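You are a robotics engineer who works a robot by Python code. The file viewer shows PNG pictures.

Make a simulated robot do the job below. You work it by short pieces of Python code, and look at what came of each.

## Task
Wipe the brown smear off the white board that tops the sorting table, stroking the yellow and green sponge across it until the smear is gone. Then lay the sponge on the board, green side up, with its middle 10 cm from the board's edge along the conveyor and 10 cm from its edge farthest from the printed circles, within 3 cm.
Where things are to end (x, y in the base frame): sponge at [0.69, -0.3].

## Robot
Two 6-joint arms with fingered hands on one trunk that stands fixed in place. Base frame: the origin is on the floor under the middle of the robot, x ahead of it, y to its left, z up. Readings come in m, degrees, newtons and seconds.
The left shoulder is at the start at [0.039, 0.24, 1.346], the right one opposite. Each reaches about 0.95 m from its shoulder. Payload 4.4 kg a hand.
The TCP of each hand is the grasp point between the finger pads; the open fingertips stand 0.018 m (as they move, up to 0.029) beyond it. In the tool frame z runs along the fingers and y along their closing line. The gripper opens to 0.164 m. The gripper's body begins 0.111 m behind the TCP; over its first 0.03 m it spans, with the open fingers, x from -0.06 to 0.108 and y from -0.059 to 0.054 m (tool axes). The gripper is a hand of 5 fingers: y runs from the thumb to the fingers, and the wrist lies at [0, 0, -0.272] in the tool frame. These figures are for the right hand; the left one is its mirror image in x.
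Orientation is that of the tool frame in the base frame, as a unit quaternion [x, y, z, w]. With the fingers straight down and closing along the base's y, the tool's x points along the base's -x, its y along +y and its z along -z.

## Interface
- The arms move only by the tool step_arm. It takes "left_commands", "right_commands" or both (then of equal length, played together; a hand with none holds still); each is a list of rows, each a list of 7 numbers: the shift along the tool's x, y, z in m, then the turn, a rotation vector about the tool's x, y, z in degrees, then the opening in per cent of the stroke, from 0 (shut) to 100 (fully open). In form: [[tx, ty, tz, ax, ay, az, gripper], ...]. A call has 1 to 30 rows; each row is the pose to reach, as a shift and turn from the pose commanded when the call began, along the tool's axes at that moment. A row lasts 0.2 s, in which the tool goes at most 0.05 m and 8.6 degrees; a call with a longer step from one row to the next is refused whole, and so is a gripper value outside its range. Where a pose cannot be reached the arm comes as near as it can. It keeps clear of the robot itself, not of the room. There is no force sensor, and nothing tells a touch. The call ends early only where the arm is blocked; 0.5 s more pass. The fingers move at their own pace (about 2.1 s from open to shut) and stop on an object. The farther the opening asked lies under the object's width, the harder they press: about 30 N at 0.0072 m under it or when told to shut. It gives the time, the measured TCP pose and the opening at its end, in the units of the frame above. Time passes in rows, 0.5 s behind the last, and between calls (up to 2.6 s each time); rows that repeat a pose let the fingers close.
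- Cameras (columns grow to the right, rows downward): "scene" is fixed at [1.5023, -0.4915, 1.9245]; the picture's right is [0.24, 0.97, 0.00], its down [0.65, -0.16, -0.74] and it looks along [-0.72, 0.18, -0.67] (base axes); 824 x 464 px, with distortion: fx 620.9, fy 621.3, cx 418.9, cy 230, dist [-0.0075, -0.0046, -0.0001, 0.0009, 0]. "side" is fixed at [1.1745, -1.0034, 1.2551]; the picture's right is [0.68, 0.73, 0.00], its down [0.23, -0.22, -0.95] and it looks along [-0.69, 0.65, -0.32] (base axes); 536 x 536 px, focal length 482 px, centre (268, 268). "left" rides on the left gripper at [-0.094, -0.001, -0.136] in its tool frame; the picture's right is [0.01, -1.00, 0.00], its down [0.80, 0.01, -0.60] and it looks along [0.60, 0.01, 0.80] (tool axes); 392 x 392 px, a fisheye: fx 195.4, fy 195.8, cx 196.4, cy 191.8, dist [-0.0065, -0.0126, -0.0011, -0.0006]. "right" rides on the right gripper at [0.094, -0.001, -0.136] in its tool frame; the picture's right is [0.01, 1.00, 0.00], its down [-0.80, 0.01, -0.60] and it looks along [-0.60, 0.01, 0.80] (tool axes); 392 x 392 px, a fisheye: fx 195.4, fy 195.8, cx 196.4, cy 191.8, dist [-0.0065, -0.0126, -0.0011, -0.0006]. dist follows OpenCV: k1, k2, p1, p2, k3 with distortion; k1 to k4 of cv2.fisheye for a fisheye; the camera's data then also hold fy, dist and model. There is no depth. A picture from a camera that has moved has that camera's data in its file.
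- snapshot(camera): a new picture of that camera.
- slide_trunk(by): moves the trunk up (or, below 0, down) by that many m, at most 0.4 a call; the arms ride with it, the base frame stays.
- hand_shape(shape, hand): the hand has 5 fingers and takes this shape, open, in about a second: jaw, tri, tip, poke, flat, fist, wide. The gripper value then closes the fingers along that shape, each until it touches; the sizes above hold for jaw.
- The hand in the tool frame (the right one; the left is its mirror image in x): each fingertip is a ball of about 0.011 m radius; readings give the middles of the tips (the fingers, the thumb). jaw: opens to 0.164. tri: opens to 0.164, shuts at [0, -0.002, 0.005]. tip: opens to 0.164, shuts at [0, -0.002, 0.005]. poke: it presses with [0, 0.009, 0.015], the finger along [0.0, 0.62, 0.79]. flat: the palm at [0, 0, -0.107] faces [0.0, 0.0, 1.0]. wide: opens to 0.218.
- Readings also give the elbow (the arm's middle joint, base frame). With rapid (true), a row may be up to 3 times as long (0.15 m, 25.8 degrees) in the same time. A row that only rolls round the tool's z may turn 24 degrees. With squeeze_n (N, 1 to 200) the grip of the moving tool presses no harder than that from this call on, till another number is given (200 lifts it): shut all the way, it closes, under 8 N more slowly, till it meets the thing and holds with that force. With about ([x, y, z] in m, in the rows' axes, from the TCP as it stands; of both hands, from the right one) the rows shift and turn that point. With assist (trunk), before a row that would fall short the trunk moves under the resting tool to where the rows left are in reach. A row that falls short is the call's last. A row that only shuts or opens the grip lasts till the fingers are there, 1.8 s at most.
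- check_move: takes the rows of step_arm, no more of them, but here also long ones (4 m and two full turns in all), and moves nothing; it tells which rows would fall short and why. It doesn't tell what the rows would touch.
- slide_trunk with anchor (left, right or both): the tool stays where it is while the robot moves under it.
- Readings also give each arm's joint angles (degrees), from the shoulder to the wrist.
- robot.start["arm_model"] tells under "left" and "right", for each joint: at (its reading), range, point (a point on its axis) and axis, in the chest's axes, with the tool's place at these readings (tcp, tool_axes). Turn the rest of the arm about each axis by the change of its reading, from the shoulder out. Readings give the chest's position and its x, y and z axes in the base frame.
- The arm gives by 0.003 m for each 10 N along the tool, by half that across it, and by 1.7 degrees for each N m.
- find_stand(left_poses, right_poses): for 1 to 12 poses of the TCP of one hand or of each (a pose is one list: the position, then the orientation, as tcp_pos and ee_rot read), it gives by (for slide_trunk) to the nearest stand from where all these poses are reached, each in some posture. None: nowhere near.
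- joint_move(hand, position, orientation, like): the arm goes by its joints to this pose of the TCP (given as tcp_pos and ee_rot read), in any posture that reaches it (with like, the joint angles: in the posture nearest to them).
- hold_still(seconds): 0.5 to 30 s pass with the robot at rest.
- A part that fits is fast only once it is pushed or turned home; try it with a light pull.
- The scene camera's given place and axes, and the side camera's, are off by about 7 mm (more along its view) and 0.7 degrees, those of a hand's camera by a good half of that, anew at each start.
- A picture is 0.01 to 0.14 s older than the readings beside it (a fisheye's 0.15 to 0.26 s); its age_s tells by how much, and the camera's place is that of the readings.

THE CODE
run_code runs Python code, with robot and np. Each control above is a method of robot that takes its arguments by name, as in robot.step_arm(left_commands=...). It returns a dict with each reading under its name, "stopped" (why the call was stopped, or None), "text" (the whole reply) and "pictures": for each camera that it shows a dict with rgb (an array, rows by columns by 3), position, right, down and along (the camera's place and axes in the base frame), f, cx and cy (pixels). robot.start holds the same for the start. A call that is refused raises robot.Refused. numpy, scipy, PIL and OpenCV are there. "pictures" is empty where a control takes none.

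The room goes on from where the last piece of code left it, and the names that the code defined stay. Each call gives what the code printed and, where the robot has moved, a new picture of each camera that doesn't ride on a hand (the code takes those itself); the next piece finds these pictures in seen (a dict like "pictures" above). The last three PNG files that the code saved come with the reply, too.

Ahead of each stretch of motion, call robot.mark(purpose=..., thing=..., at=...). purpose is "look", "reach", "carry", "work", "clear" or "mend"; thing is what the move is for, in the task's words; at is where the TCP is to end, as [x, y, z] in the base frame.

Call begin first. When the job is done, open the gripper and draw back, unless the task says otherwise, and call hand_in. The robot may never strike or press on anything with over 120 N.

Request:
begin()

```text
The code runs in /workdir/runs/start0.
t: 0.0
left_tcp_pos: [0.6537, 0.2412, 1.0141]
left_ee_rot: [0.0, 1.0, 0.0, 0.0]
left_grip_width: 0.1639
left_shape: jaw
left_fingertips: [[-0.043, 0.0926, 0.0058], [-0.0138, 0.0928, 0.0059], [0.0142, 0.0938, 0.0057], [0.0433, 0.0931, 0.0057], [0.0007, -0.0965, 0.003]]
left_joint angles: [54.8, 16.0, 0.0, 63.7, 18.6, -116.3, 99.7]
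left_elbow: [0.3471, 0.2849, 1.172]
right_tcp_pos: [0.3645, -0.4464, 1.0864]
right_ee_rot: [0.001, 1.0, 0.001, -0.002]
right_grip_width: 0.1641
right_shape: jaw
right_fingertips: [[0.0433, 0.093, 0.008], [0.0139, 0.0926, 0.0072], [-0.0143, 0.0933, 0.0072], [-0.0431, 0.0927, 0.0072], [-0.0005, -0.0954, 0.0036]]
right_joint angles: [6.4, 88.1, 0.0, 120.7, -88.7, 95.8, 122.7]
right_elbow: [0.0691, -0.5922, 1.3302]
trunk travel left (down, up): [-0.589, 0.153]
chest position: [0.0103, -0.0027, 1.3364]
chest axes: [[0.9999, 0.0002, -0.0115], [-0.0002, 1.0, 0.002], [0.0115, -0.002, 0.9999]]
at 0 s; pictures: scene, side
```

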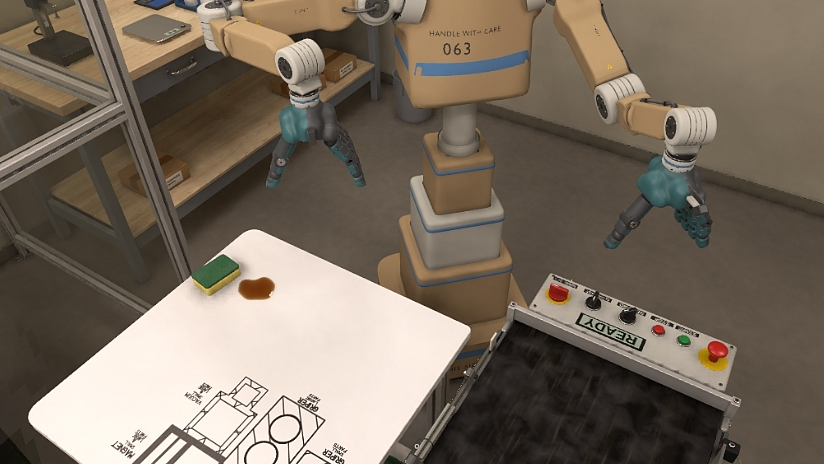

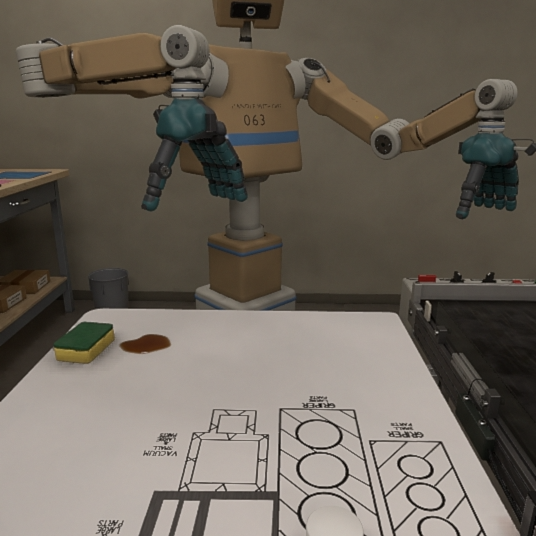

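```python
import cv2, json
from PIL import Image
st = robot.start
print({k:(v if k not in('pictures','text','arm_model') else None) for k,v in st.items()})
print(st['arm_model'])
for k,p in st['pictures'].items():
    print(k, {a:b for a,b in p.items() if a!='rgb'})
def save(rgb, name, box=None, s=4):
    im = Image.fromarray(rgb)
    if box: im = im.crop(box)
    im = im.resize((im.width*s, im.height*s), Image.BICUBIC)
    im.save(name)
P0 = {k: robot.snapshot(camera=k)['pictures'][k] for k in ['scene','side','right','left']}
save(P0['scene']['rgb'],'a.png',(170,220,310,320),8)
save(P0['side']['rgb'],'b.png',(40,295,200,385),7)
save(P0['right']['rgb'],'c.png',None,2)
print({a:b for a,b in P0['right'].items() if a!='rgb'})
```

```text
{'stopped': None, 'text': None, 't': 0.0, 'left_tcp_pos': [0.6537, 0.2412, 1.0141], 'left_ee_rot': [0.0, 1.0, 0.0, 0.0], 'left_grip_width': 0.1639, 'left_shape': 'jaw', 'left_fingertips': [[-0.043, 0.0926, 0.0058], [-0.0138, 0.0928, 0.0059], [0.0142, 0.0938, 0.0057], [0.0433, 0.0931, 0.0057], [0.0007, -0.0965, 0.003]], 'left_joint angles': [54.8, 16.0, 0.0, 63.7, 18.6, -116.3, 99.7], 'left_elbow': [0.3471, 0.2849, 1.172], 'right_tcp_pos': [0.3645, -0.4464, 1.0864], 'right_ee_rot': [0.001, 1.0, 0.001, -0.002], 'right_grip_width': 0.1641, 'right_shape': 'jaw', 'right_fingertips': [[0.0433, 0.093, 0.008], [0.0139, 0.0926, 0.0072], [-0.0143, 0.0933, 0.0072], [-0.0431, 0.0927, 0.0072], [-0.0005, -0.0954, 0.0036]], 'right_joint angles': [6.4, 88.1, 0.0, 120.7, -88.7, 95.8, 122.7], 'right_elbow': [0.0691, -0.5922, 1.3302], 'trunk travel left (down, up)': [-0.589, 0.153], 'chest position': [0.0103, -0.0027, 1.3364], 'chest axes': [[0.9999, 0.0002, -0.0115], [-0.0002, 1.0, 0.002], [0.0115, -0.002, 0.9999]], 'pictures': None, 'arm_model': None}
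{'left': {'at': [54.82, 15.98, 0.0, 63.66, 18.56, -116.28, 99.69], 'range': [[-66.0, 170.0], [-23.0, 147.0], [0.0, 0.0], [2.0, 144.0], [-164.0, 164.0], [-115.0, 115.0], [-172.0, 172.0]], 'point': [[0.0119, 0.1731, 0.0008], [0.0292, 0.2424, 0.0093], [0.1163, 0.2582, -0.0492], [0.337, 0.2877, -0.1616], [0.4433, 0.2795, -0.1397], [0.6378, 0.2464, -0.038], [0.6388, 0.2462, -0.093]], 'axis': [[0.0018, -0.9559, -0.2936], [0.5714, -0.24, 0.7848], [0.0, 0.0, 0.0], [-0.0156, -0.9593, -0.282], [-0.8762, 0.149, -0.4584], [-0.1681, -0.9858, 0.0009], [-0.0172, 0.0039, 0.9998]], 'slides': [False, False, False, False, False, False, False], 'tcp': [0.6425, 0.2454, -0.3099], 'tool_axes': [[-0.9999, -0.0002, -0.0172], [-0.0002, 1.0, -0.0039], [0.0172, -0.0039, -0.9998]]}, 'right': {'at': [6.41, 88.1, 0.0, 120.71, -88.68, 95.81, 122.75], 'range': [[-66.0, 170.0], [-23.0, 147.0], [0.0, 0.0], [2.0, 144.0], [-164.0, 164.0], [-115.0, 115.0], [-172.0, 172.0]], 'point': [[0.0119, -0.1677, 0.0014], [0.0142, -0.2397, 0.0017], [0.0181, -0.3456, -0.0013], [0.0578, -0.5919, -0.005], [0.1617, -0.5615, 0.0076], [0.347, -0.442, 0.0324], [0.3478, -0.4421, -0.0226]], 'axis': [[-0.0018, -0.9547, 0.2974], [-0.9931, -0.0332, -0.1126], [0.0, 0.0, 0.0], [-0.1115, -0.0329, 0.9932], [0.8351, 0.5387, 0.1116], [-0.5412, 0.8409, -0.0097], [0.014, -0.0025, -0.9999]], 'slides': [False, False, False, False, False, False, False], 'tcp': [0.3508, -0.4427, -0.2396], 'tool_axes': [[-0.9999, -0.0004, -0.014], [-0.0004, 1.0, -0.0025], [0.014, -0.0025, -0.9999]]}}
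scene {'position': array([ 1.5023, -0.4915,  1.9245]), 'right': array([0.2381, 0.9712, 0.    ]), 'down': array([ 0.6517, -0.1598, -0.7415]), 'along': array([-0.7202,  0.1766, -0.6709]), 'f': 620.9, 'cx': 418.9, 'cy': 230.0, 'fy': 621.3, 'dist': array([-0.0075, -0.0046, -0.0001,  0.0009,  0.    ]), 'model': 'radial', 'age_s': 0.105}
right {'position': array([ 0.2716, -0.4483,  1.2218]), 'right': array([-0.0123,  0.9999,  0.0022]), 'down': array([0.8028, 0.0086, 0.5962]), 'along': array([ 0.5961,  0.0092, -0.8029]), 'f': 195.4, 'cx': 196.4, 'cy': 191.8, 'fy': 195.8, 'dist': array([-0.0065, -0.0126, -0.0011, -0.0006]), 'model': 'fisheye', 'age_s': 0.193}
left {'position': array([0.7478, 0.2403, 1.1503]), 'right': array([-1.160e-02, -9.999e-01, -3.000e-04]), 'down': array([-0.8004,  0.0091,  0.5994]), 'along': array([-0.5994,  0.0072, -0.8004]), 'f': 195.4, 'cx': 196.4, 'cy': 191.8, 'fy': 195.8, 'dist': array([-0.0065, -0.0126, -0.0011, -0.0006]), 'model': 'fisheye', 'age_s': 0.206}
side {'position': array([ 1.1745, -1.0034,  1.2551]), 'right': array([0.6832, 0.7302, 0.    ]), 'down': array([ 0.2317, -0.2167, -0.9483]), 'along': array([-0.6925,  0.6479, -0.3172]), 'f': 482.4, 'cx': 268.0, 'cy': 268.0, 'age_s': 0.08}
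{'position': array([ 0.2716, -0.4483,  1.2218]), 'right': array([-0.0123,  0.9999,  0.0022]), 'down': array([0.8028, 0.0086, 0.5962]), 'along': array([ 0.5961,  0.0092, -0.8029]), 'f': 195.4, 'cx': 196.4, 'cy': 191.8, 'fy': 195.8, 'dist': array([-0.0065, -0.0126, -0.0011, -0.0006]), 'model': 'fisheye', 'age_s': 0.193}
at 0 s; pictures: a.png, b.png, c.png
```

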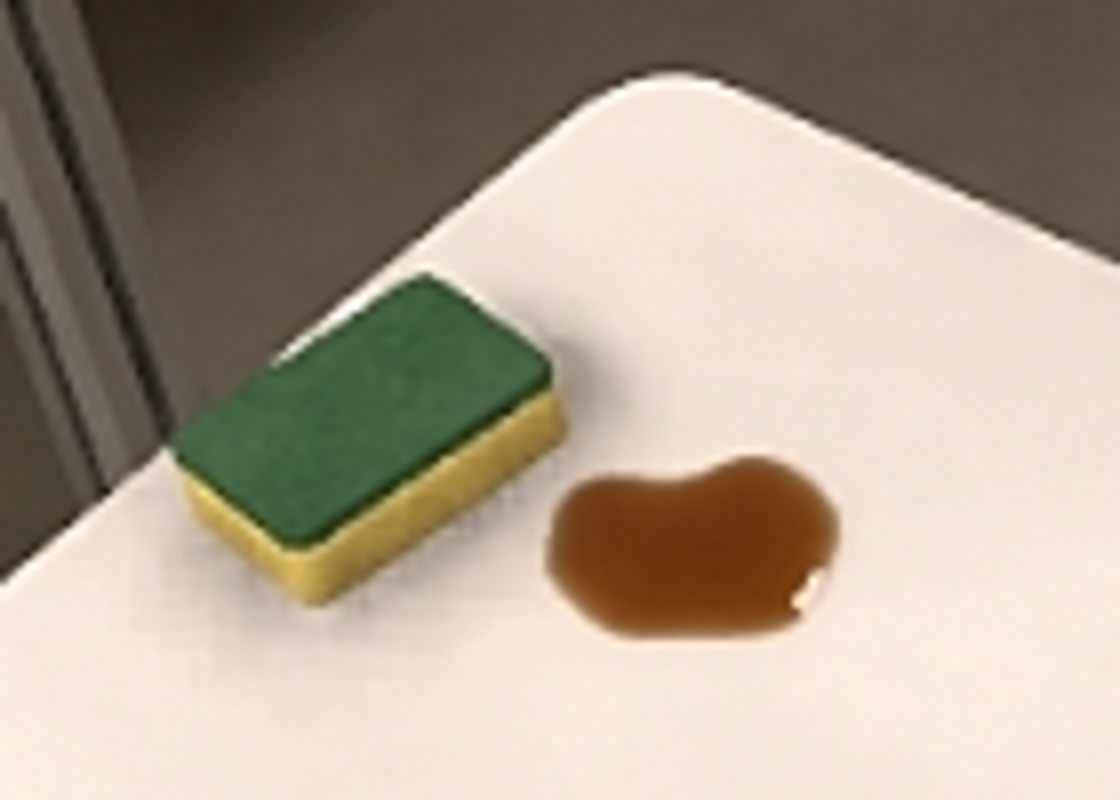

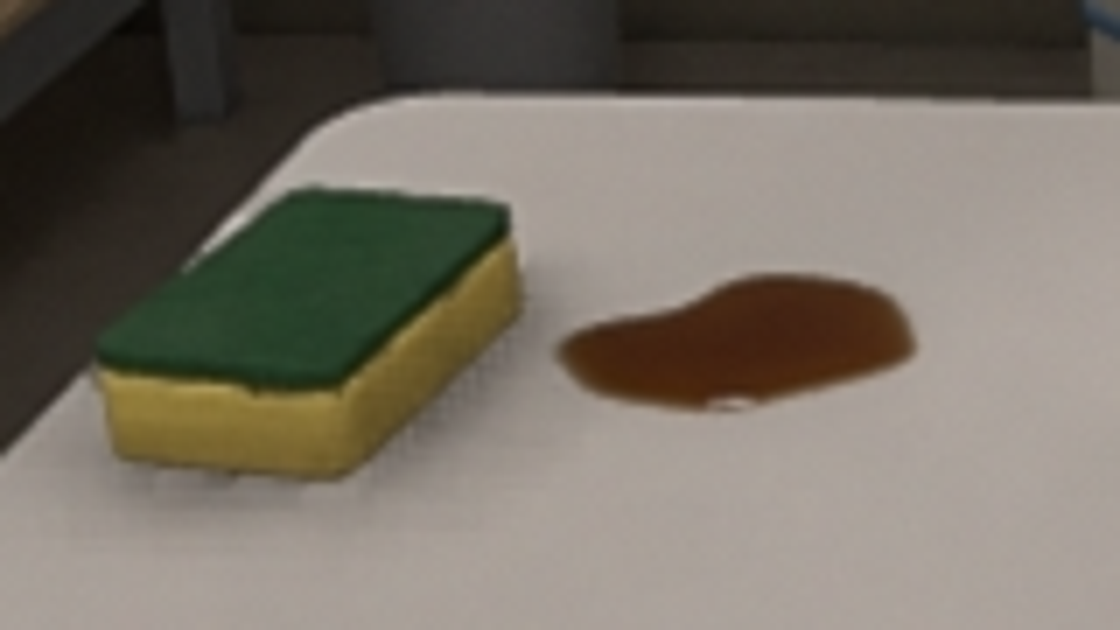

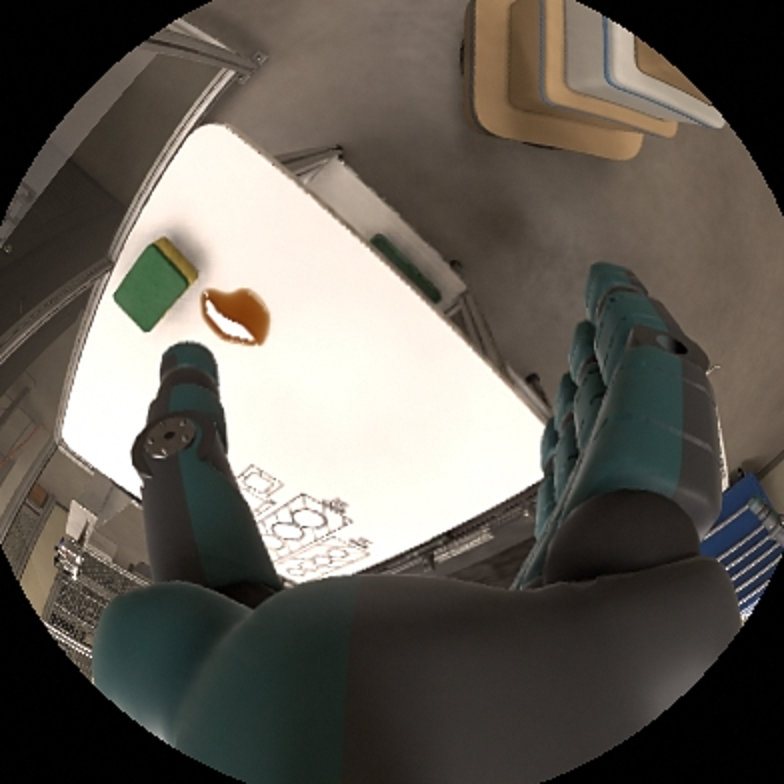

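```python
from scipy.spatial.transform import Rotation as Rot
np.set_printoptions(precision=4, suppress=True)
def Kof(p): return np.array([[p['f'],0,p['cx']],[0,p.get('fy',p['f']),p['cy']],[0,0,1.]])
def Rof(p): return np.array([p['right'],p['down'],p['along']],float)
def ray(p,uv):
    uv=np.array(uv,float).reshape(-1,1,2)
    m=p.get('model')
    if m=='fisheye':
        x=(uv[:,0,0]-p['cx'])/p['f']; y=(uv[:,0,1]-p['cy'])/p['fy']
        td=np.hypot(x,y); th=td.copy(); k=p['dist']
        for i in range(20):
            th=td/(1+k[0]*th**2+k[1]*th**4+k[2]*th**6+k[3]*th**8)
        d=np.c_[np.sin(th)*x/np.maximum(td,1e-9),np.sin(th)*y/np.maximum(td,1e-9),np.cos(th)]
    else:
        n=cv2.undistortPoints(uv,Kof(p),np.array(p.get('dist',np.zeros(5)),float))[:,0]
        d=np.c_[n,np.ones(len(n))]
    d=d@Rof(p); return d/np.linalg.norm(d,axis=1,keepdims=True)
def proj(p,X):
    X=np.array(X,float).reshape(-1,3); c=(X-p['position'])@Rof(p).T
    if p.get('model')=='fisheye':
        r=np.hypot(c[:,0],c[:,1]); th=np.arctan2(r,c[:,2]); k=p['dist']
        td=th*(1+k[0]*th**2+k[1]*th**4+k[2]*th**6+k[3]*th**8)
        return np.c_[p['cx']+p['f']*td*c[:,0]/r,p['cy']+p['fy']*td*c[:,1]/r]
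    return cv2.projectPoints(c,np.zeros(3),np.zeros(3),Kof(p),np.array(p.get('dist',np.zeros(5)),float))[0][:,0]
def tri(obs):
    A=np.zeros((3,3));b=np.zeros(3)
    for p,uv in obs:
        d=ray(p,uv)[0];M=np.eye(3)-np.outer(d,d);A+=M;b+=M@p['position']
    X=np.linalg.solve(A,b)
    return X,[np.round(proj(p,X)[0]-np.array(uv),1) for p,uv in obs]
def onz(p,uv,z):
    d=ray(p,uv);t=(z-p['position'][2])/d[:,2];return p['position']+d*t[:,None]
def A(x,y): return (170+(x+.5)/8-.5,220+(y+.5)/8-.5)
def B(x,y): return (40+(x+.5)/7-.5,295+(y+.5)/7-.5)
save(P0['right']['rgb'],'c.png',(40,105,150,185),9)
for a,b in [((425,268),(300,186)),((558,365),(515,203)),((300,548),(343,380)),((166,445),(93,358)),((315,610),(345,482)),((572,430),(525,310))]:
    print(tri([(P0['scene'],A(*a)),(P0['side'],B(*b))]))
print(tri([(P0['scene'],A(692,548)),(P0['side'],B(745,342))]))
print(tri([(P0['scene'],A(692,548)),(P0['side'],B(745,342)),(P0['right'],(118,158))]))
save(P0['scene']['rgb'],'a.png',None,2)
save(P0['side']['rgb'],'b.png',None,2)
```

```text
(array([ 0.346 , -0.697 ,  0.8785]), [array([-0.2, -0.3]), array([0.4, 0.3])])
(array([ 0.3954, -0.6598,  0.8778]), [array([-0.6, -0.7]), array([0.9, 0.7])])
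(array([ 0.4533, -0.733 ,  0.8764]), [array([-0.1, -0.2]), array([0.2, 0.1])])
(array([ 0.4017, -0.7716,  0.8761]), [array([-0.2, -0.2]), array([0.3, 0.2])])
(array([ 0.4519, -0.735 ,  0.8493]), [array([-0.2, -0.3]), array([0.3, 0.2])])
(array([ 0.3938, -0.6606,  0.8474]), [array([-0.2, -0.3]), array([0.4, 0.2])])
(array([ 0.4512, -0.628 ,  0.8479]), [array([-0.3, -0.4]), array([0.5, 0.4])])
(array([ 0.4544, -0.6258,  0.849 ]), [array([0.6, 0.1]), array([2.4, 0. ]), array([-2.3, -0.7])])
at 0 s; pictures: c.png, a.png, b.png
```

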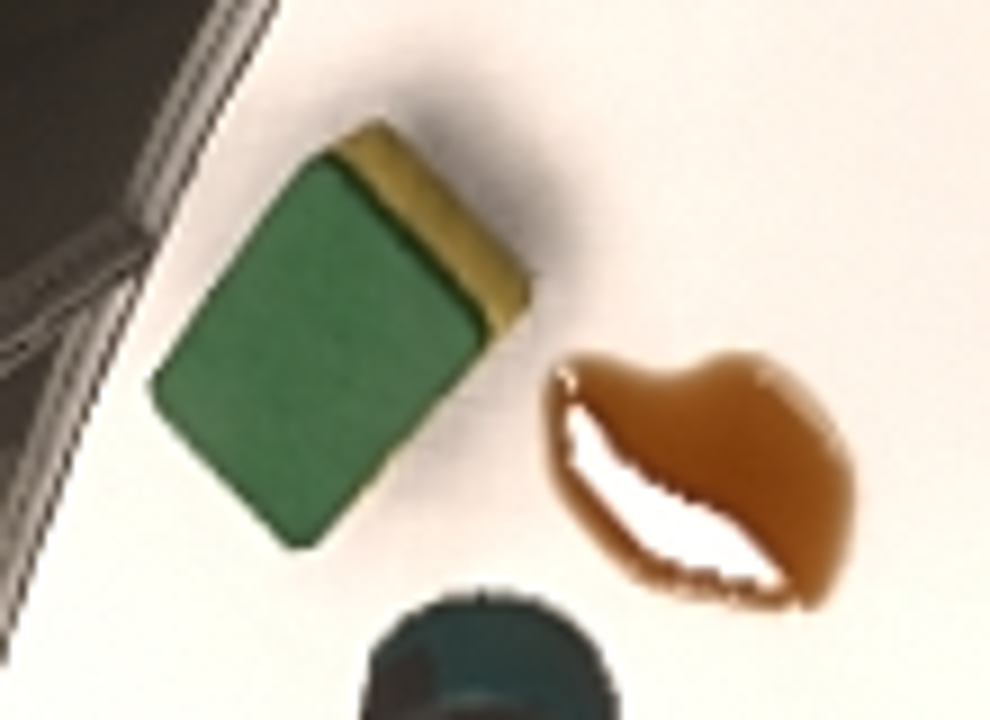

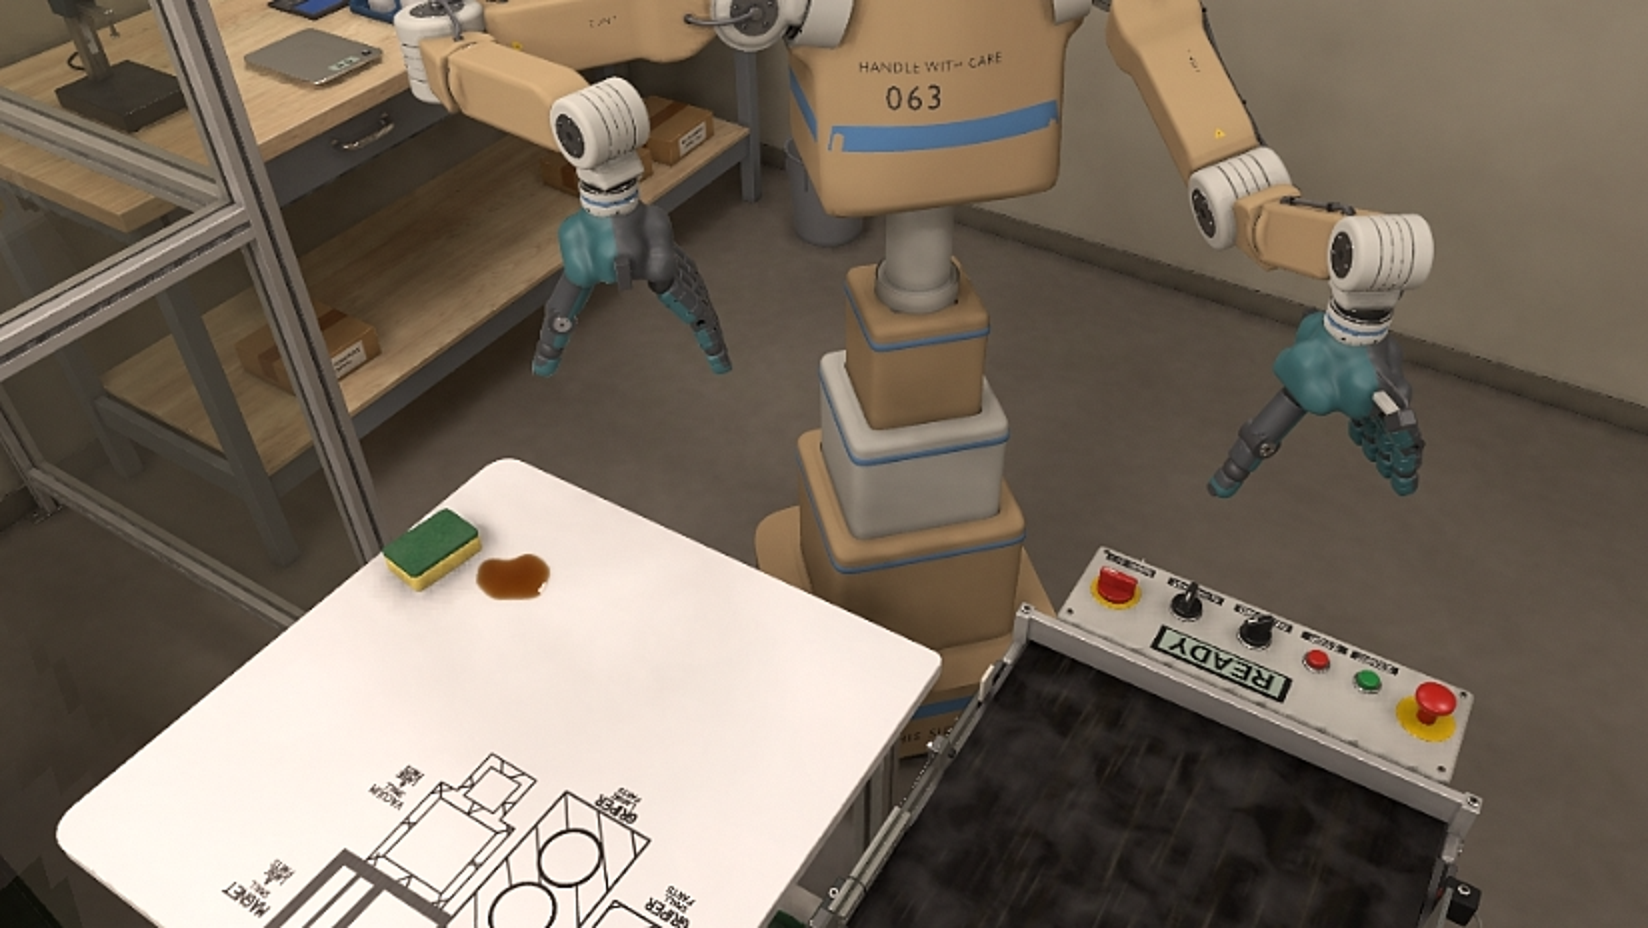

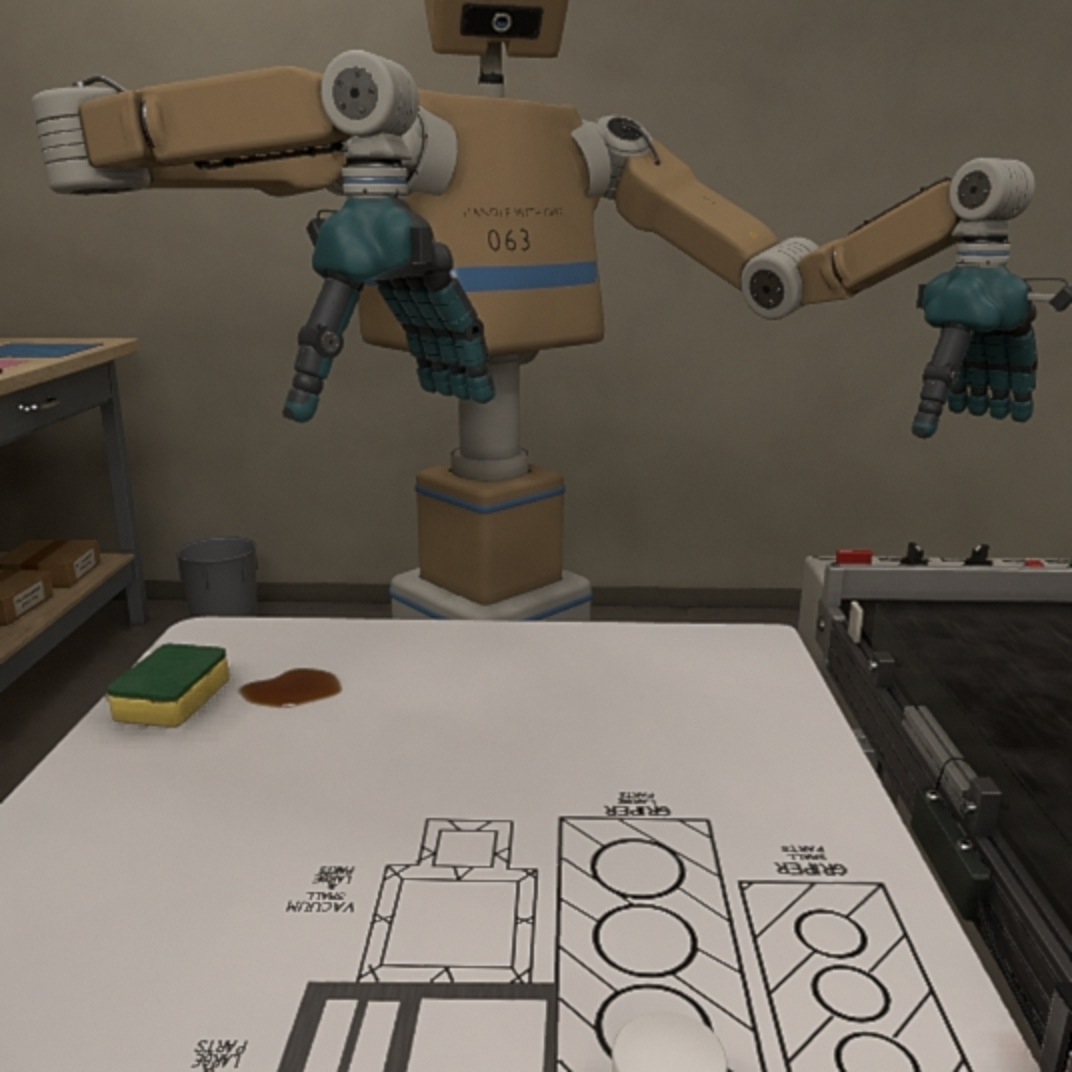

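```python
def tips(r,h):
    R=Rot.from_quat(r[h+'_ee_rot']); return np.array(r[h+'_tcp_pos'])+R.apply(r[h+'_fingertips'])
def overlay(p,pts,name,box=None,s=4,col=(255,0,0)):
    im=Image.fromarray(p['rgb']); 
    if box is None: box=(0,0,im.width,im.height)
    im=np.array(im.crop(box).resize(((box[2]-box[0])*s,(box[3]-box[1])*s),Image.BICUBIC))
    for u,v in proj(p,pts):
        cv2.circle(im,(int((u+.5-box[0])*s),int((v+.5-box[1])*s)),3,col,-1)
    if name: Image.fromarray(im).save(name)
    return im
T=np.r_[tips(st,'right'),tips(st,'left')]
print(T)
print(proj(P0['scene'],T));print(proj(P0['side'],T))
i1=overlay(P0['scene'],T,None,(255,150,385,200),8); i2=overlay(P0['scene'],T,None,(595,210,725,260),8)
Image.fromarray(np.vstack([i1,i2])).save('a.png')
i1=overlay(P0['side'],T,None,(130,170,260,220),8); i2=overlay(P0['side'],T,None,(406,180,536,230),8)
Image.fromarray(np.vstack([i1,i2])).save('b.png')
overlay(P0['right'],T[:5],'c.png',None,3)
def H(x,y): return ((x+.5)/2-.5,(y+.5)/2-.5)
for a,b in [((566,791),(559,818)),((650,839),(709,820)),((492,754),(426,820)),((537,779),(512,821)),((345,849),(308,983)),((570,857),(638,868)),((614,900),(739,882))]:
    print(tri([(P0['scene'],H(*a)),(P0['side'],H(*b))]))
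print(onz(P0['scene'],[H(*a) for a in [(530,465),(930,648),(940,672),(765,926),(490,464),(65,815)]],0.848))
print(onz(P0['side'],[H(*a) for a in [(210,617),(785,625),(800,632),(1040,1065),(170,628),(2,800)]],0.848))
```

```text
[[ 0.3214 -0.3533  1.0788]
 [ 0.3508 -0.3538  1.0794]
 [ 0.379  -0.3531  1.0793]
 [ 0.4078 -0.3538  1.0792]
 [ 0.3648 -0.5418  1.0826]
 [ 0.6967  0.3338  1.0083]
 [ 0.6675  0.334   1.0082]
 [ 0.6395  0.335   1.0084]
 [ 0.6104  0.3343  1.0084]
 [ 0.653   0.1447  1.0111]]
[[355.6701 159.1237]
 [357.5634 166.2274]
 [359.9318 173.4515]
 [361.8383 181.1341]
 [274.7198 180.7878]
 [701.1388 240.3909]
 [693.6992 231.5753]
 [687.139  223.217 ]
 [679.8044 214.9738]
 [611.9702 240.2781]]
[[219.141  190.6099]
 [227.2667 191.9537]
 [235.7728 193.5929]
 [244.3118 195.4071]
 [153.9947 202.5566]
 [513.823  205.0544]
 [502.5849 203.5451]
 [492.2789 201.9962]
 [481.6056 200.5891]
 [464.6719 211.6   ]]
(array([ 0.7577, -0.5903,  0.847 ]), [array([-0.2, -0.6]), array([0.6, 0.6])])
(array([ 0.8322, -0.5153,  0.8479]), [array([-0.1, -0.4]), array([0.4, 0.4])])
(array([ 0.6954, -0.6609,  0.8471]), [array([-0.3, -0.7]), array([0.7, 0.7])])
(array([ 0.7376, -0.6175,  0.8475]), [array([-0.1, -0.4]), array([0.4, 0.4])])
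(array([ 0.7744, -0.8022,  0.8491]), [array([-0.2, -0.4]), array([0.5, 0.5])])
(array([ 0.8333, -0.5922,  0.8482]), [array([-0.1, -0.5]), array([0.5, 0.5])])
(array([ 0.8874, -0.5561,  0.8486]), [array([-0.1, -0.7]), array([0.7, 0.7])])
[[ 0.2605 -0.596   0.848 ]
 [ 0.6713 -0.1832  0.848 ]
 [ 0.7058 -0.1824  0.848 ]
 [ 0.9467 -0.4244  0.848 ]
 [ 0.2463 -0.6461  0.848 ]
 [ 0.671  -1.0738  0.848 ]]
[[ 0.2455 -0.6103  0.848 ]
 [ 0.6757 -0.1814  0.848 ]
 [ 0.6962 -0.1855  0.848 ]
 [ 1.0728 -0.5605  0.848 ]
 [ 0.2445 -0.6535  0.848 ]
 [ 0.4625 -0.8733  0.848 ]]
at 0 s; pictures: a.png, b.png, c.png
```

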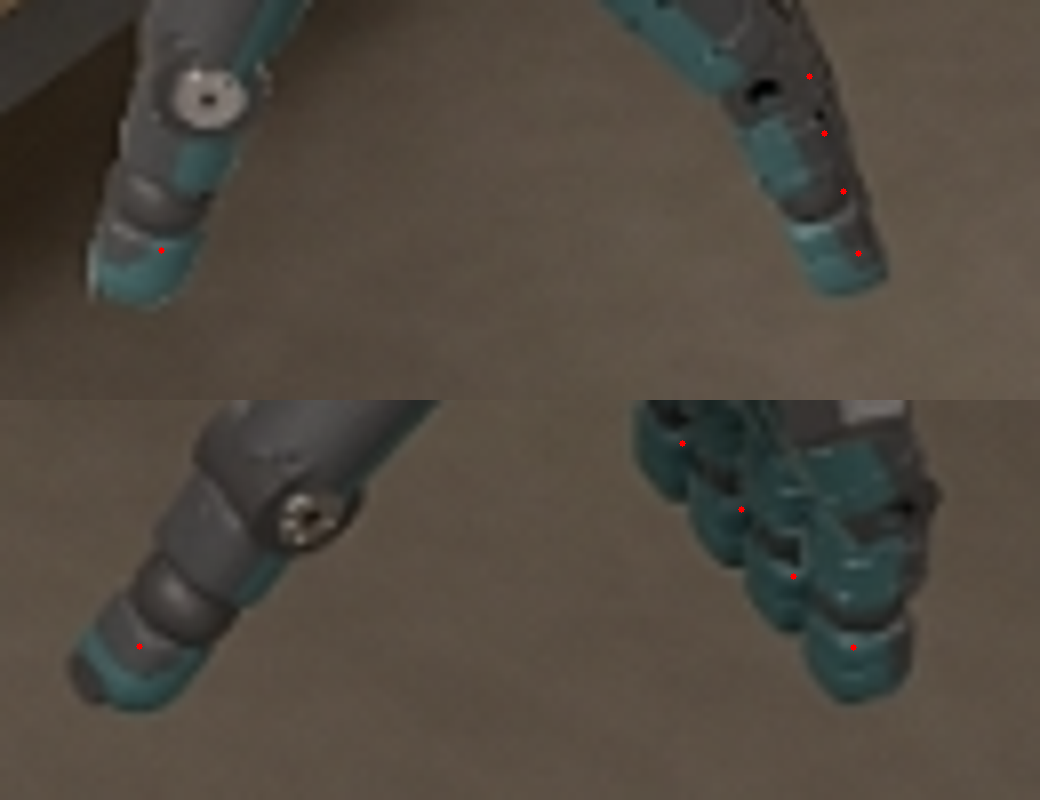

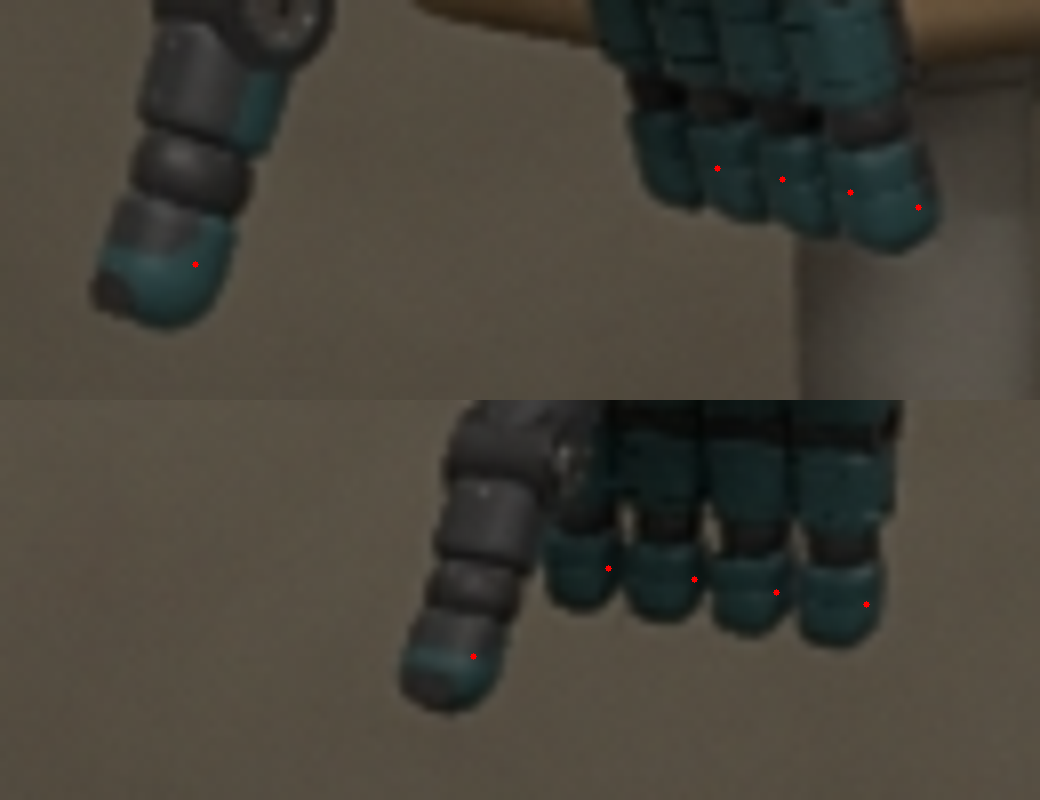

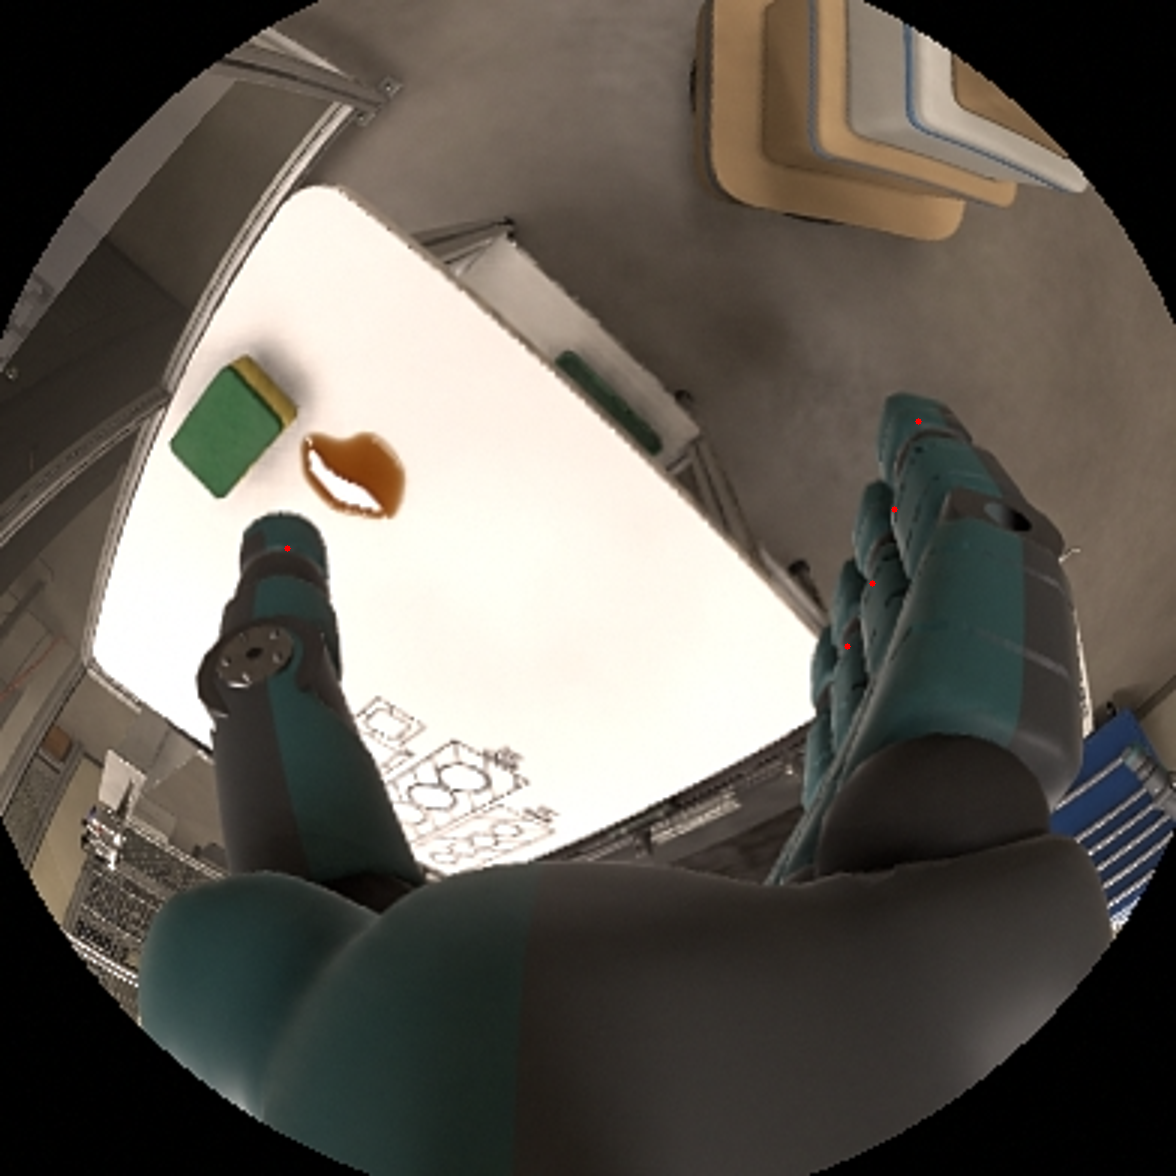

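```python
from scipy.optimize import least_squares
def Z(x0,y0,s): return lambda x,y:(x0+(x+.5)/s-.5,y0+(y+.5)/s-.5)
s1=Z(255,150,8);s2=Z(595,160,8);d1=Z(130,170,8);d2=Z(406,130,8);C=Z(40,105,9);C3=Z(0,0,3)
known=[('scene',T[4],s1(140,262)),('scene',T[3],s1(845,257)),('scene',T[9],s2(128,660)),('scene',T[5],s2(856,655)),('scene',T[6],s2(787,587)),('scene',T[7],s2(730,520)),
('side',T[4],d1(165,277)),('side',T[3],d1(886,205)),('side',T[9],d2(451,667)),('side',T[5],d2(840,606)),('side',T[6],d2(751,594)),('side',T[7],d2(664,582)),('side',T[8],d2(583,571)),
('right',T[4],C3(283,552)),('right',T[0],C3(918,430))]
feats=[ # (level, obs)
('t',{'scene':A(425,270),'side':B(300,186),'right':C(322,155)}),
('t',{'scene':A(556,365),'side':B(513,203),'right':C(485,328)}),
('t',{'scene':A(300,540),'side':B(340,376),'right':C(300,552)}),
('t',{'scene':A(168,445),'side':B(95,356),'right':C(146,388)}),
('b',{'scene':A(570,432),'side':B(523,312),'right':C(533,290)}),
('b',{'scene':A(315,608),'side':B(345,480)}),
('b',{'scene':H(566,791),'side':H(559,818),'right':C3(455,740)}),
('b',{'scene':H(650,839),'side':H(709,820),'right':C3(528,783)}),
('b',{'scene':H(492,754),'side':H(426,820),'right':C3(380,697)}),
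('b',{'scene':H(537,779),'side':H(512,821),'right':C3(424,725)}),
('b',{'scene':H(345,849),'side':H(308,983)}),
('b',{'scene':H(570,857),'side':H(638,868),'right':C3(461,776)}),
('b',{'scene':H(614,900),'side':H(739,882)}),
]
names=['scene','side','right']
def adj(p,x):
    q=dict(p);R=Rof(p); R2=Rot.from_rotvec(x[3:]).as_matrix()@R
    q['position']=p['position']+x[:3]@R; q['right'],q['down'],q['along']=R2; return q
def res(x):
    cams={n:adj(P0[n],x[6*i:6*i+6]) for i,n in enumerate(names)}
    r=[]
    for i,n in enumerate(names):
        k=0.6 if n=='right' else 1
        r+=list(x[6*i:6*i+3]/(np.array([.004,.004,.007])*k))+list(x[6*i+3:6*i+6]/np.radians(.45*k))
    for n,X,uv in known: r+=list((proj(cams[n],X)[0]-uv)/(2 if n=='right' else .8))
    z={'b':x[18],'t':x[19]}
    for j,(l,o) in enumerate(feats):
        X=np.r_[x[20+2*j:22+2*j],z[l]]
        for n,uv in o.items(): r+=list((proj(cams[n],X)[0]-uv)/.6)
    return np.array(r)
x0=np.r_[np.zeros(18),.848,.877,np.concatenate([tri([(P0[n],uv) for n,uv in o.items()])[0][:2] for l,o in feats])]
sol=least_squares(res,x0);x=sol.x
print(x[:18].reshape(3,6),x[18:20],x[20:].reshape(-1,2),np.round(sol.fun,1))
print(np.sqrt(np.diag(np.linalg.inv(sol.jac.T@sol.jac)))[18:24])
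CAL={n:x[6*i:6*i+6] for i,n in enumerate(names)}
Q0={n:adj(P0[n],CAL[n]) for n in names}
zb=x[18]
print(onz(Q0['scene'],[H(*a) for a in [(530,465),(930,648),(940,672),(765,926),(490,464),(65,815)]],zb))
print(onz(Q0['side'],[H(*a) for a in [(210,617),(785,625),(800,632),(1040,1065),(170,628),(2,800)]],zb))
def ortho(p,z,xr=(0.2,0.9),yr=(-0.95,-0.15),res_=0.001):
    xs=np.arange(xr[1],xr[0],-res_);ys=np.arange(yr[1],yr[0],-res_)
    X,Y=np.meshgrid(xs,ys,indexing='ij')
    uv=proj(p,np.c_[X.ravel(),Y.ravel(),np.full(X.size,z)]).reshape(*X.shape,2).astype(np.float32)
    return cv2.remap(p['rgb'],uv[...,0],uv[...,1],cv2.INTER_CUBIC)
for n,f in zip(names,'abc'): Image.fromarray(ortho(Q0[n],zb)).save(f+'.png')
```

```text
[[ 0.0007 -0.001   0.005  -0.001  -0.002   0.0007]
 [ 0.0012 -0.0044  0.004   0.0021 -0.0058 -0.0004]
 [ 0.0008 -0.0018 -0.0003  0.0002  0.0014  0.0005]] [0.8512 0.8804] [[ 0.3497 -0.6899]
 [ 0.3971 -0.6539]
 [ 0.4532 -0.7262]
 [ 0.404  -0.7639]
 [ 0.3988 -0.6553]
 [ 0.4518 -0.7276]
 [ 0.7589 -0.585 ]
 [ 0.833  -0.5104]
 [ 0.6966 -0.6549]
 [ 0.7384 -0.6122]
 [ 0.7731 -0.7959]
 [ 0.8332 -0.587 ]
 [ 0.8871 -0.5507]] [ 0.2 -0.3  0.7 -0.1 -0.3  0.1  0.3 -1.1  0.6  0.3 -0.7 -0.1  0.3 -0.8
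 -0.1  0.   0.3  0.1  0.7 -1.  -0.1  0.4  0.5 -0.7 -1.5  0.3 -0.  -0.1
  0.6 -0.2 -0.5 -0.8  0.6  1.3 -0.4 -0.9  0.1  0.3 -0.   0.3  0.7  0.2
  0.   0.1  0.6  0.2 -0.2 -0.5  0.4  0.6  0.3  1.1 -0.5 -0.9 -0.4 -0.6
  0.2  0.9  0.3 -0.2  0.1  0.4 -0.7 -0.9  0.8  0.4 -0.1 -0.5 -0.2 -0.9
  0.   1.  -0.4  0.8  0.  -0.1  0.5 -0.6  0.7 -0.  -0.4  0.5 -0.3 -0.1
  0.6 -0.5 -0.9 -0.3  0.2  0.8 -0.2 -0.2  0.2 -1.  -0.3 -0.4  1.  -0.3
 -1.7 -0.  -0.3  0.2 -0.2 -0.4  0.5  0.5 -0.1 -0.5  0.1  0.3 -0.   0.1
 -0.4 -0.1  0.6  1.3  0.4  0.  -0.2  0.3]
[0.0013 0.0013 0.0017 0.0013 0.0016 0.0013]
[[ 0.262  -0.5903  0.8512]
 [ 0.6707 -0.1798  0.8512]
 [ 0.7051 -0.179   0.8512]
 [ 0.9449 -0.4203  0.8512]
 [ 0.2479 -0.6401  0.8512]
 [ 0.6708 -1.0654  0.8512]]
[[ 0.2521 -0.6034  0.8512]
 [ 0.6806 -0.1781  0.8512]
 [ 0.701  -0.1821  0.8512]
 [ 1.0736 -0.5564  0.8512]
 [ 0.2508 -0.6463  0.8512]
 [ 0.465  -0.8657  0.8512]]
at 0 s; pictures: a.png, b.png, c.png
```

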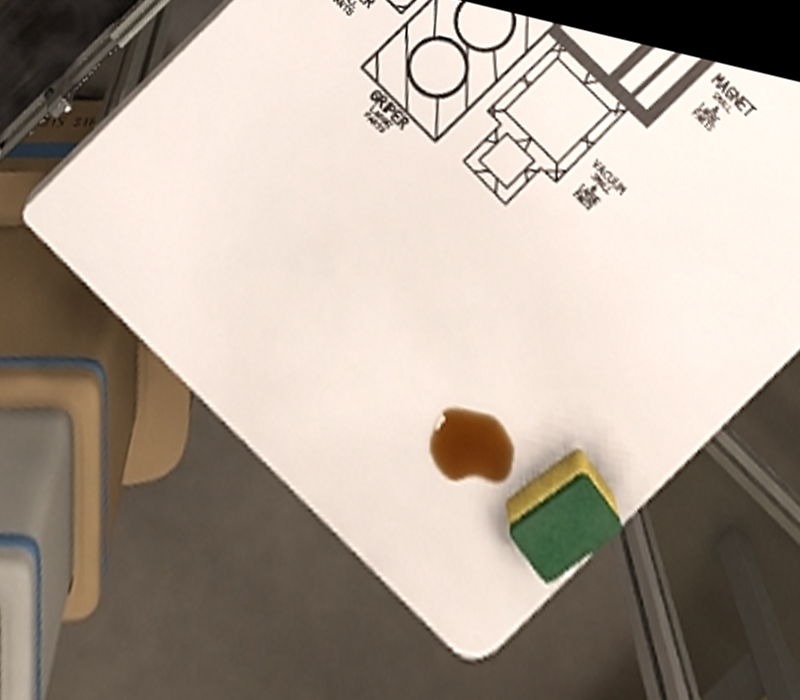

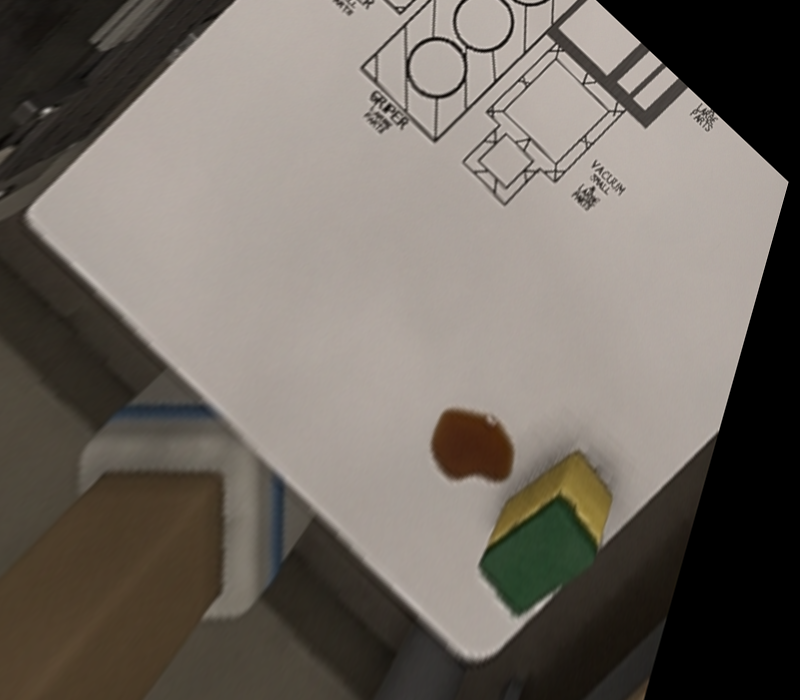

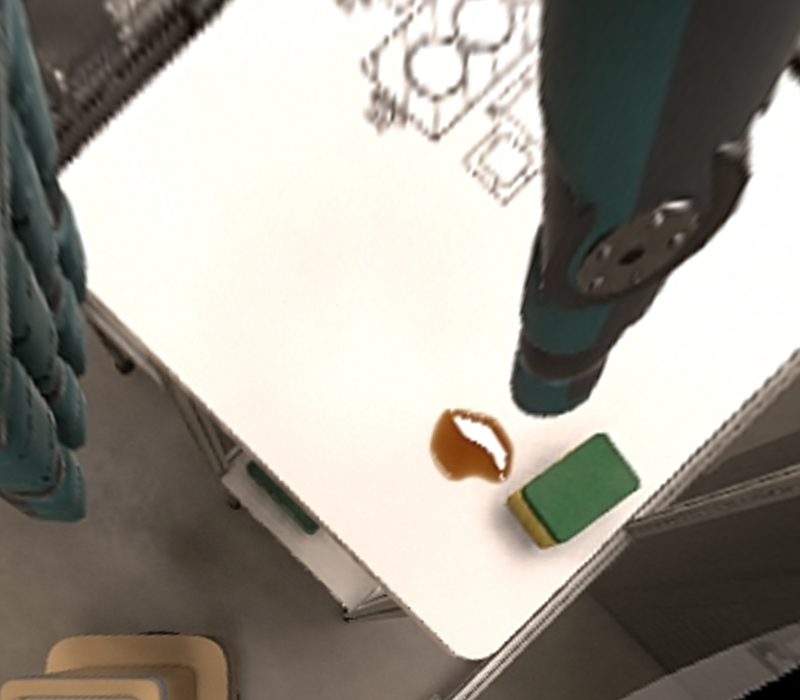

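```python
print('floor pts',onz(Q0['right'],[C3(372,100),C3(392,88),C3(365,118)],0.0))
# post: intersect vertical planes
for uv in [H(185,20),H(250,220),H(365,550)]:
    d=ray(Q0['scene'],uv)[0]; print('scene az',np.degrees(np.arctan2(d[1],d[0])))
for uv in [C3(340,90),C3(290,72),C3(240,55),C3(160,400),C3(80,460),C3(10,520)]:
    d=ray(Q0['right'],uv)[0]; print('hand az',np.degrees(np.arctan2(d[1],d[0])),d)
print(onz(Q0['scene'],[H(40,510),H(290,640)],0.0),onz(Q0['scene'],[H(30,470),H(300,615)],0.1))
save(P0['right']['rgb'],'a.png',(0,0,200,260),5)
save(P0['scene']['rgb'],'b.png',(0,0,300,464),3)
Image.fromarray(ortho(Q0['scene'],0.8804,(0.33,0.47),(-0.78,-0.64),0.0002)).save('c.png')
for n in names:
    o=ortho(Q0[n],0.8804,(0.33,0.47),(-0.78,-0.64),0.0002).astype(int)
    m=((o[...,1]>o[...,0]+8)&(o[...,1]>o[...,2]+5)).astype(np.uint8)
    cs,_=cv2.findContours(m,cv2.RETR_EXTERNAL,cv2.CHAIN_APPROX_NONE);c=max(cs,key=cv2.contourArea)[:,0]
    xy=np.c_[0.47-c[:,1]*.0002,-0.64-c[:,0]*.0002]
    print(n,cv2.minAreaRect((xy*1000).astype(np.float32)))
```

```text
floor pts [[ 0.0023 -0.8842  0.    ]
 [-0.0176 -0.8412  0.    ]
 [ 0.0418 -0.8997  0.    ]]
scene az -165.53704367347407
scene az -165.29437805513408
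scene az -165.08584008766056
hand az -121.27615960495251 [-0.2272 -0.374  -0.8992]
hand az -121.80524818062077 [-0.2727 -0.4397 -0.8557]
hand az -122.50137681626127 [-0.3195 -0.5014 -0.804 ]
hand az -72.79757673422984 [ 0.2048 -0.6614 -0.7216]
hand az -72.78562393533984 [ 0.2367 -0.7641 -0.6001]
hand az -72.99795254686671 [ 0.2578 -0.8431 -0.472 ]
[[-0.8286 -1.7381  0.    ]
 [-0.3087 -1.1671  0.    ]] [[-0.8477 -1.7226  0.1   ]
 [-0.2751 -1.1179  0.1   ]]
scene ((401.66162109375, -709.1969604492188), (68.99669647216797, 95.60523986816406), 36.31352233886719)
side ((402.09613037109375, -711.1809692382812), (68.76213836669922, 100.68460845947266), 36.42616653442383)
right ((401.40533447265625, -709.0492553710938), (64.03605651855469, 96.93829345703125), 36.280277252197266)
at 0 s; pictures: a.png, b.png, c.png
```

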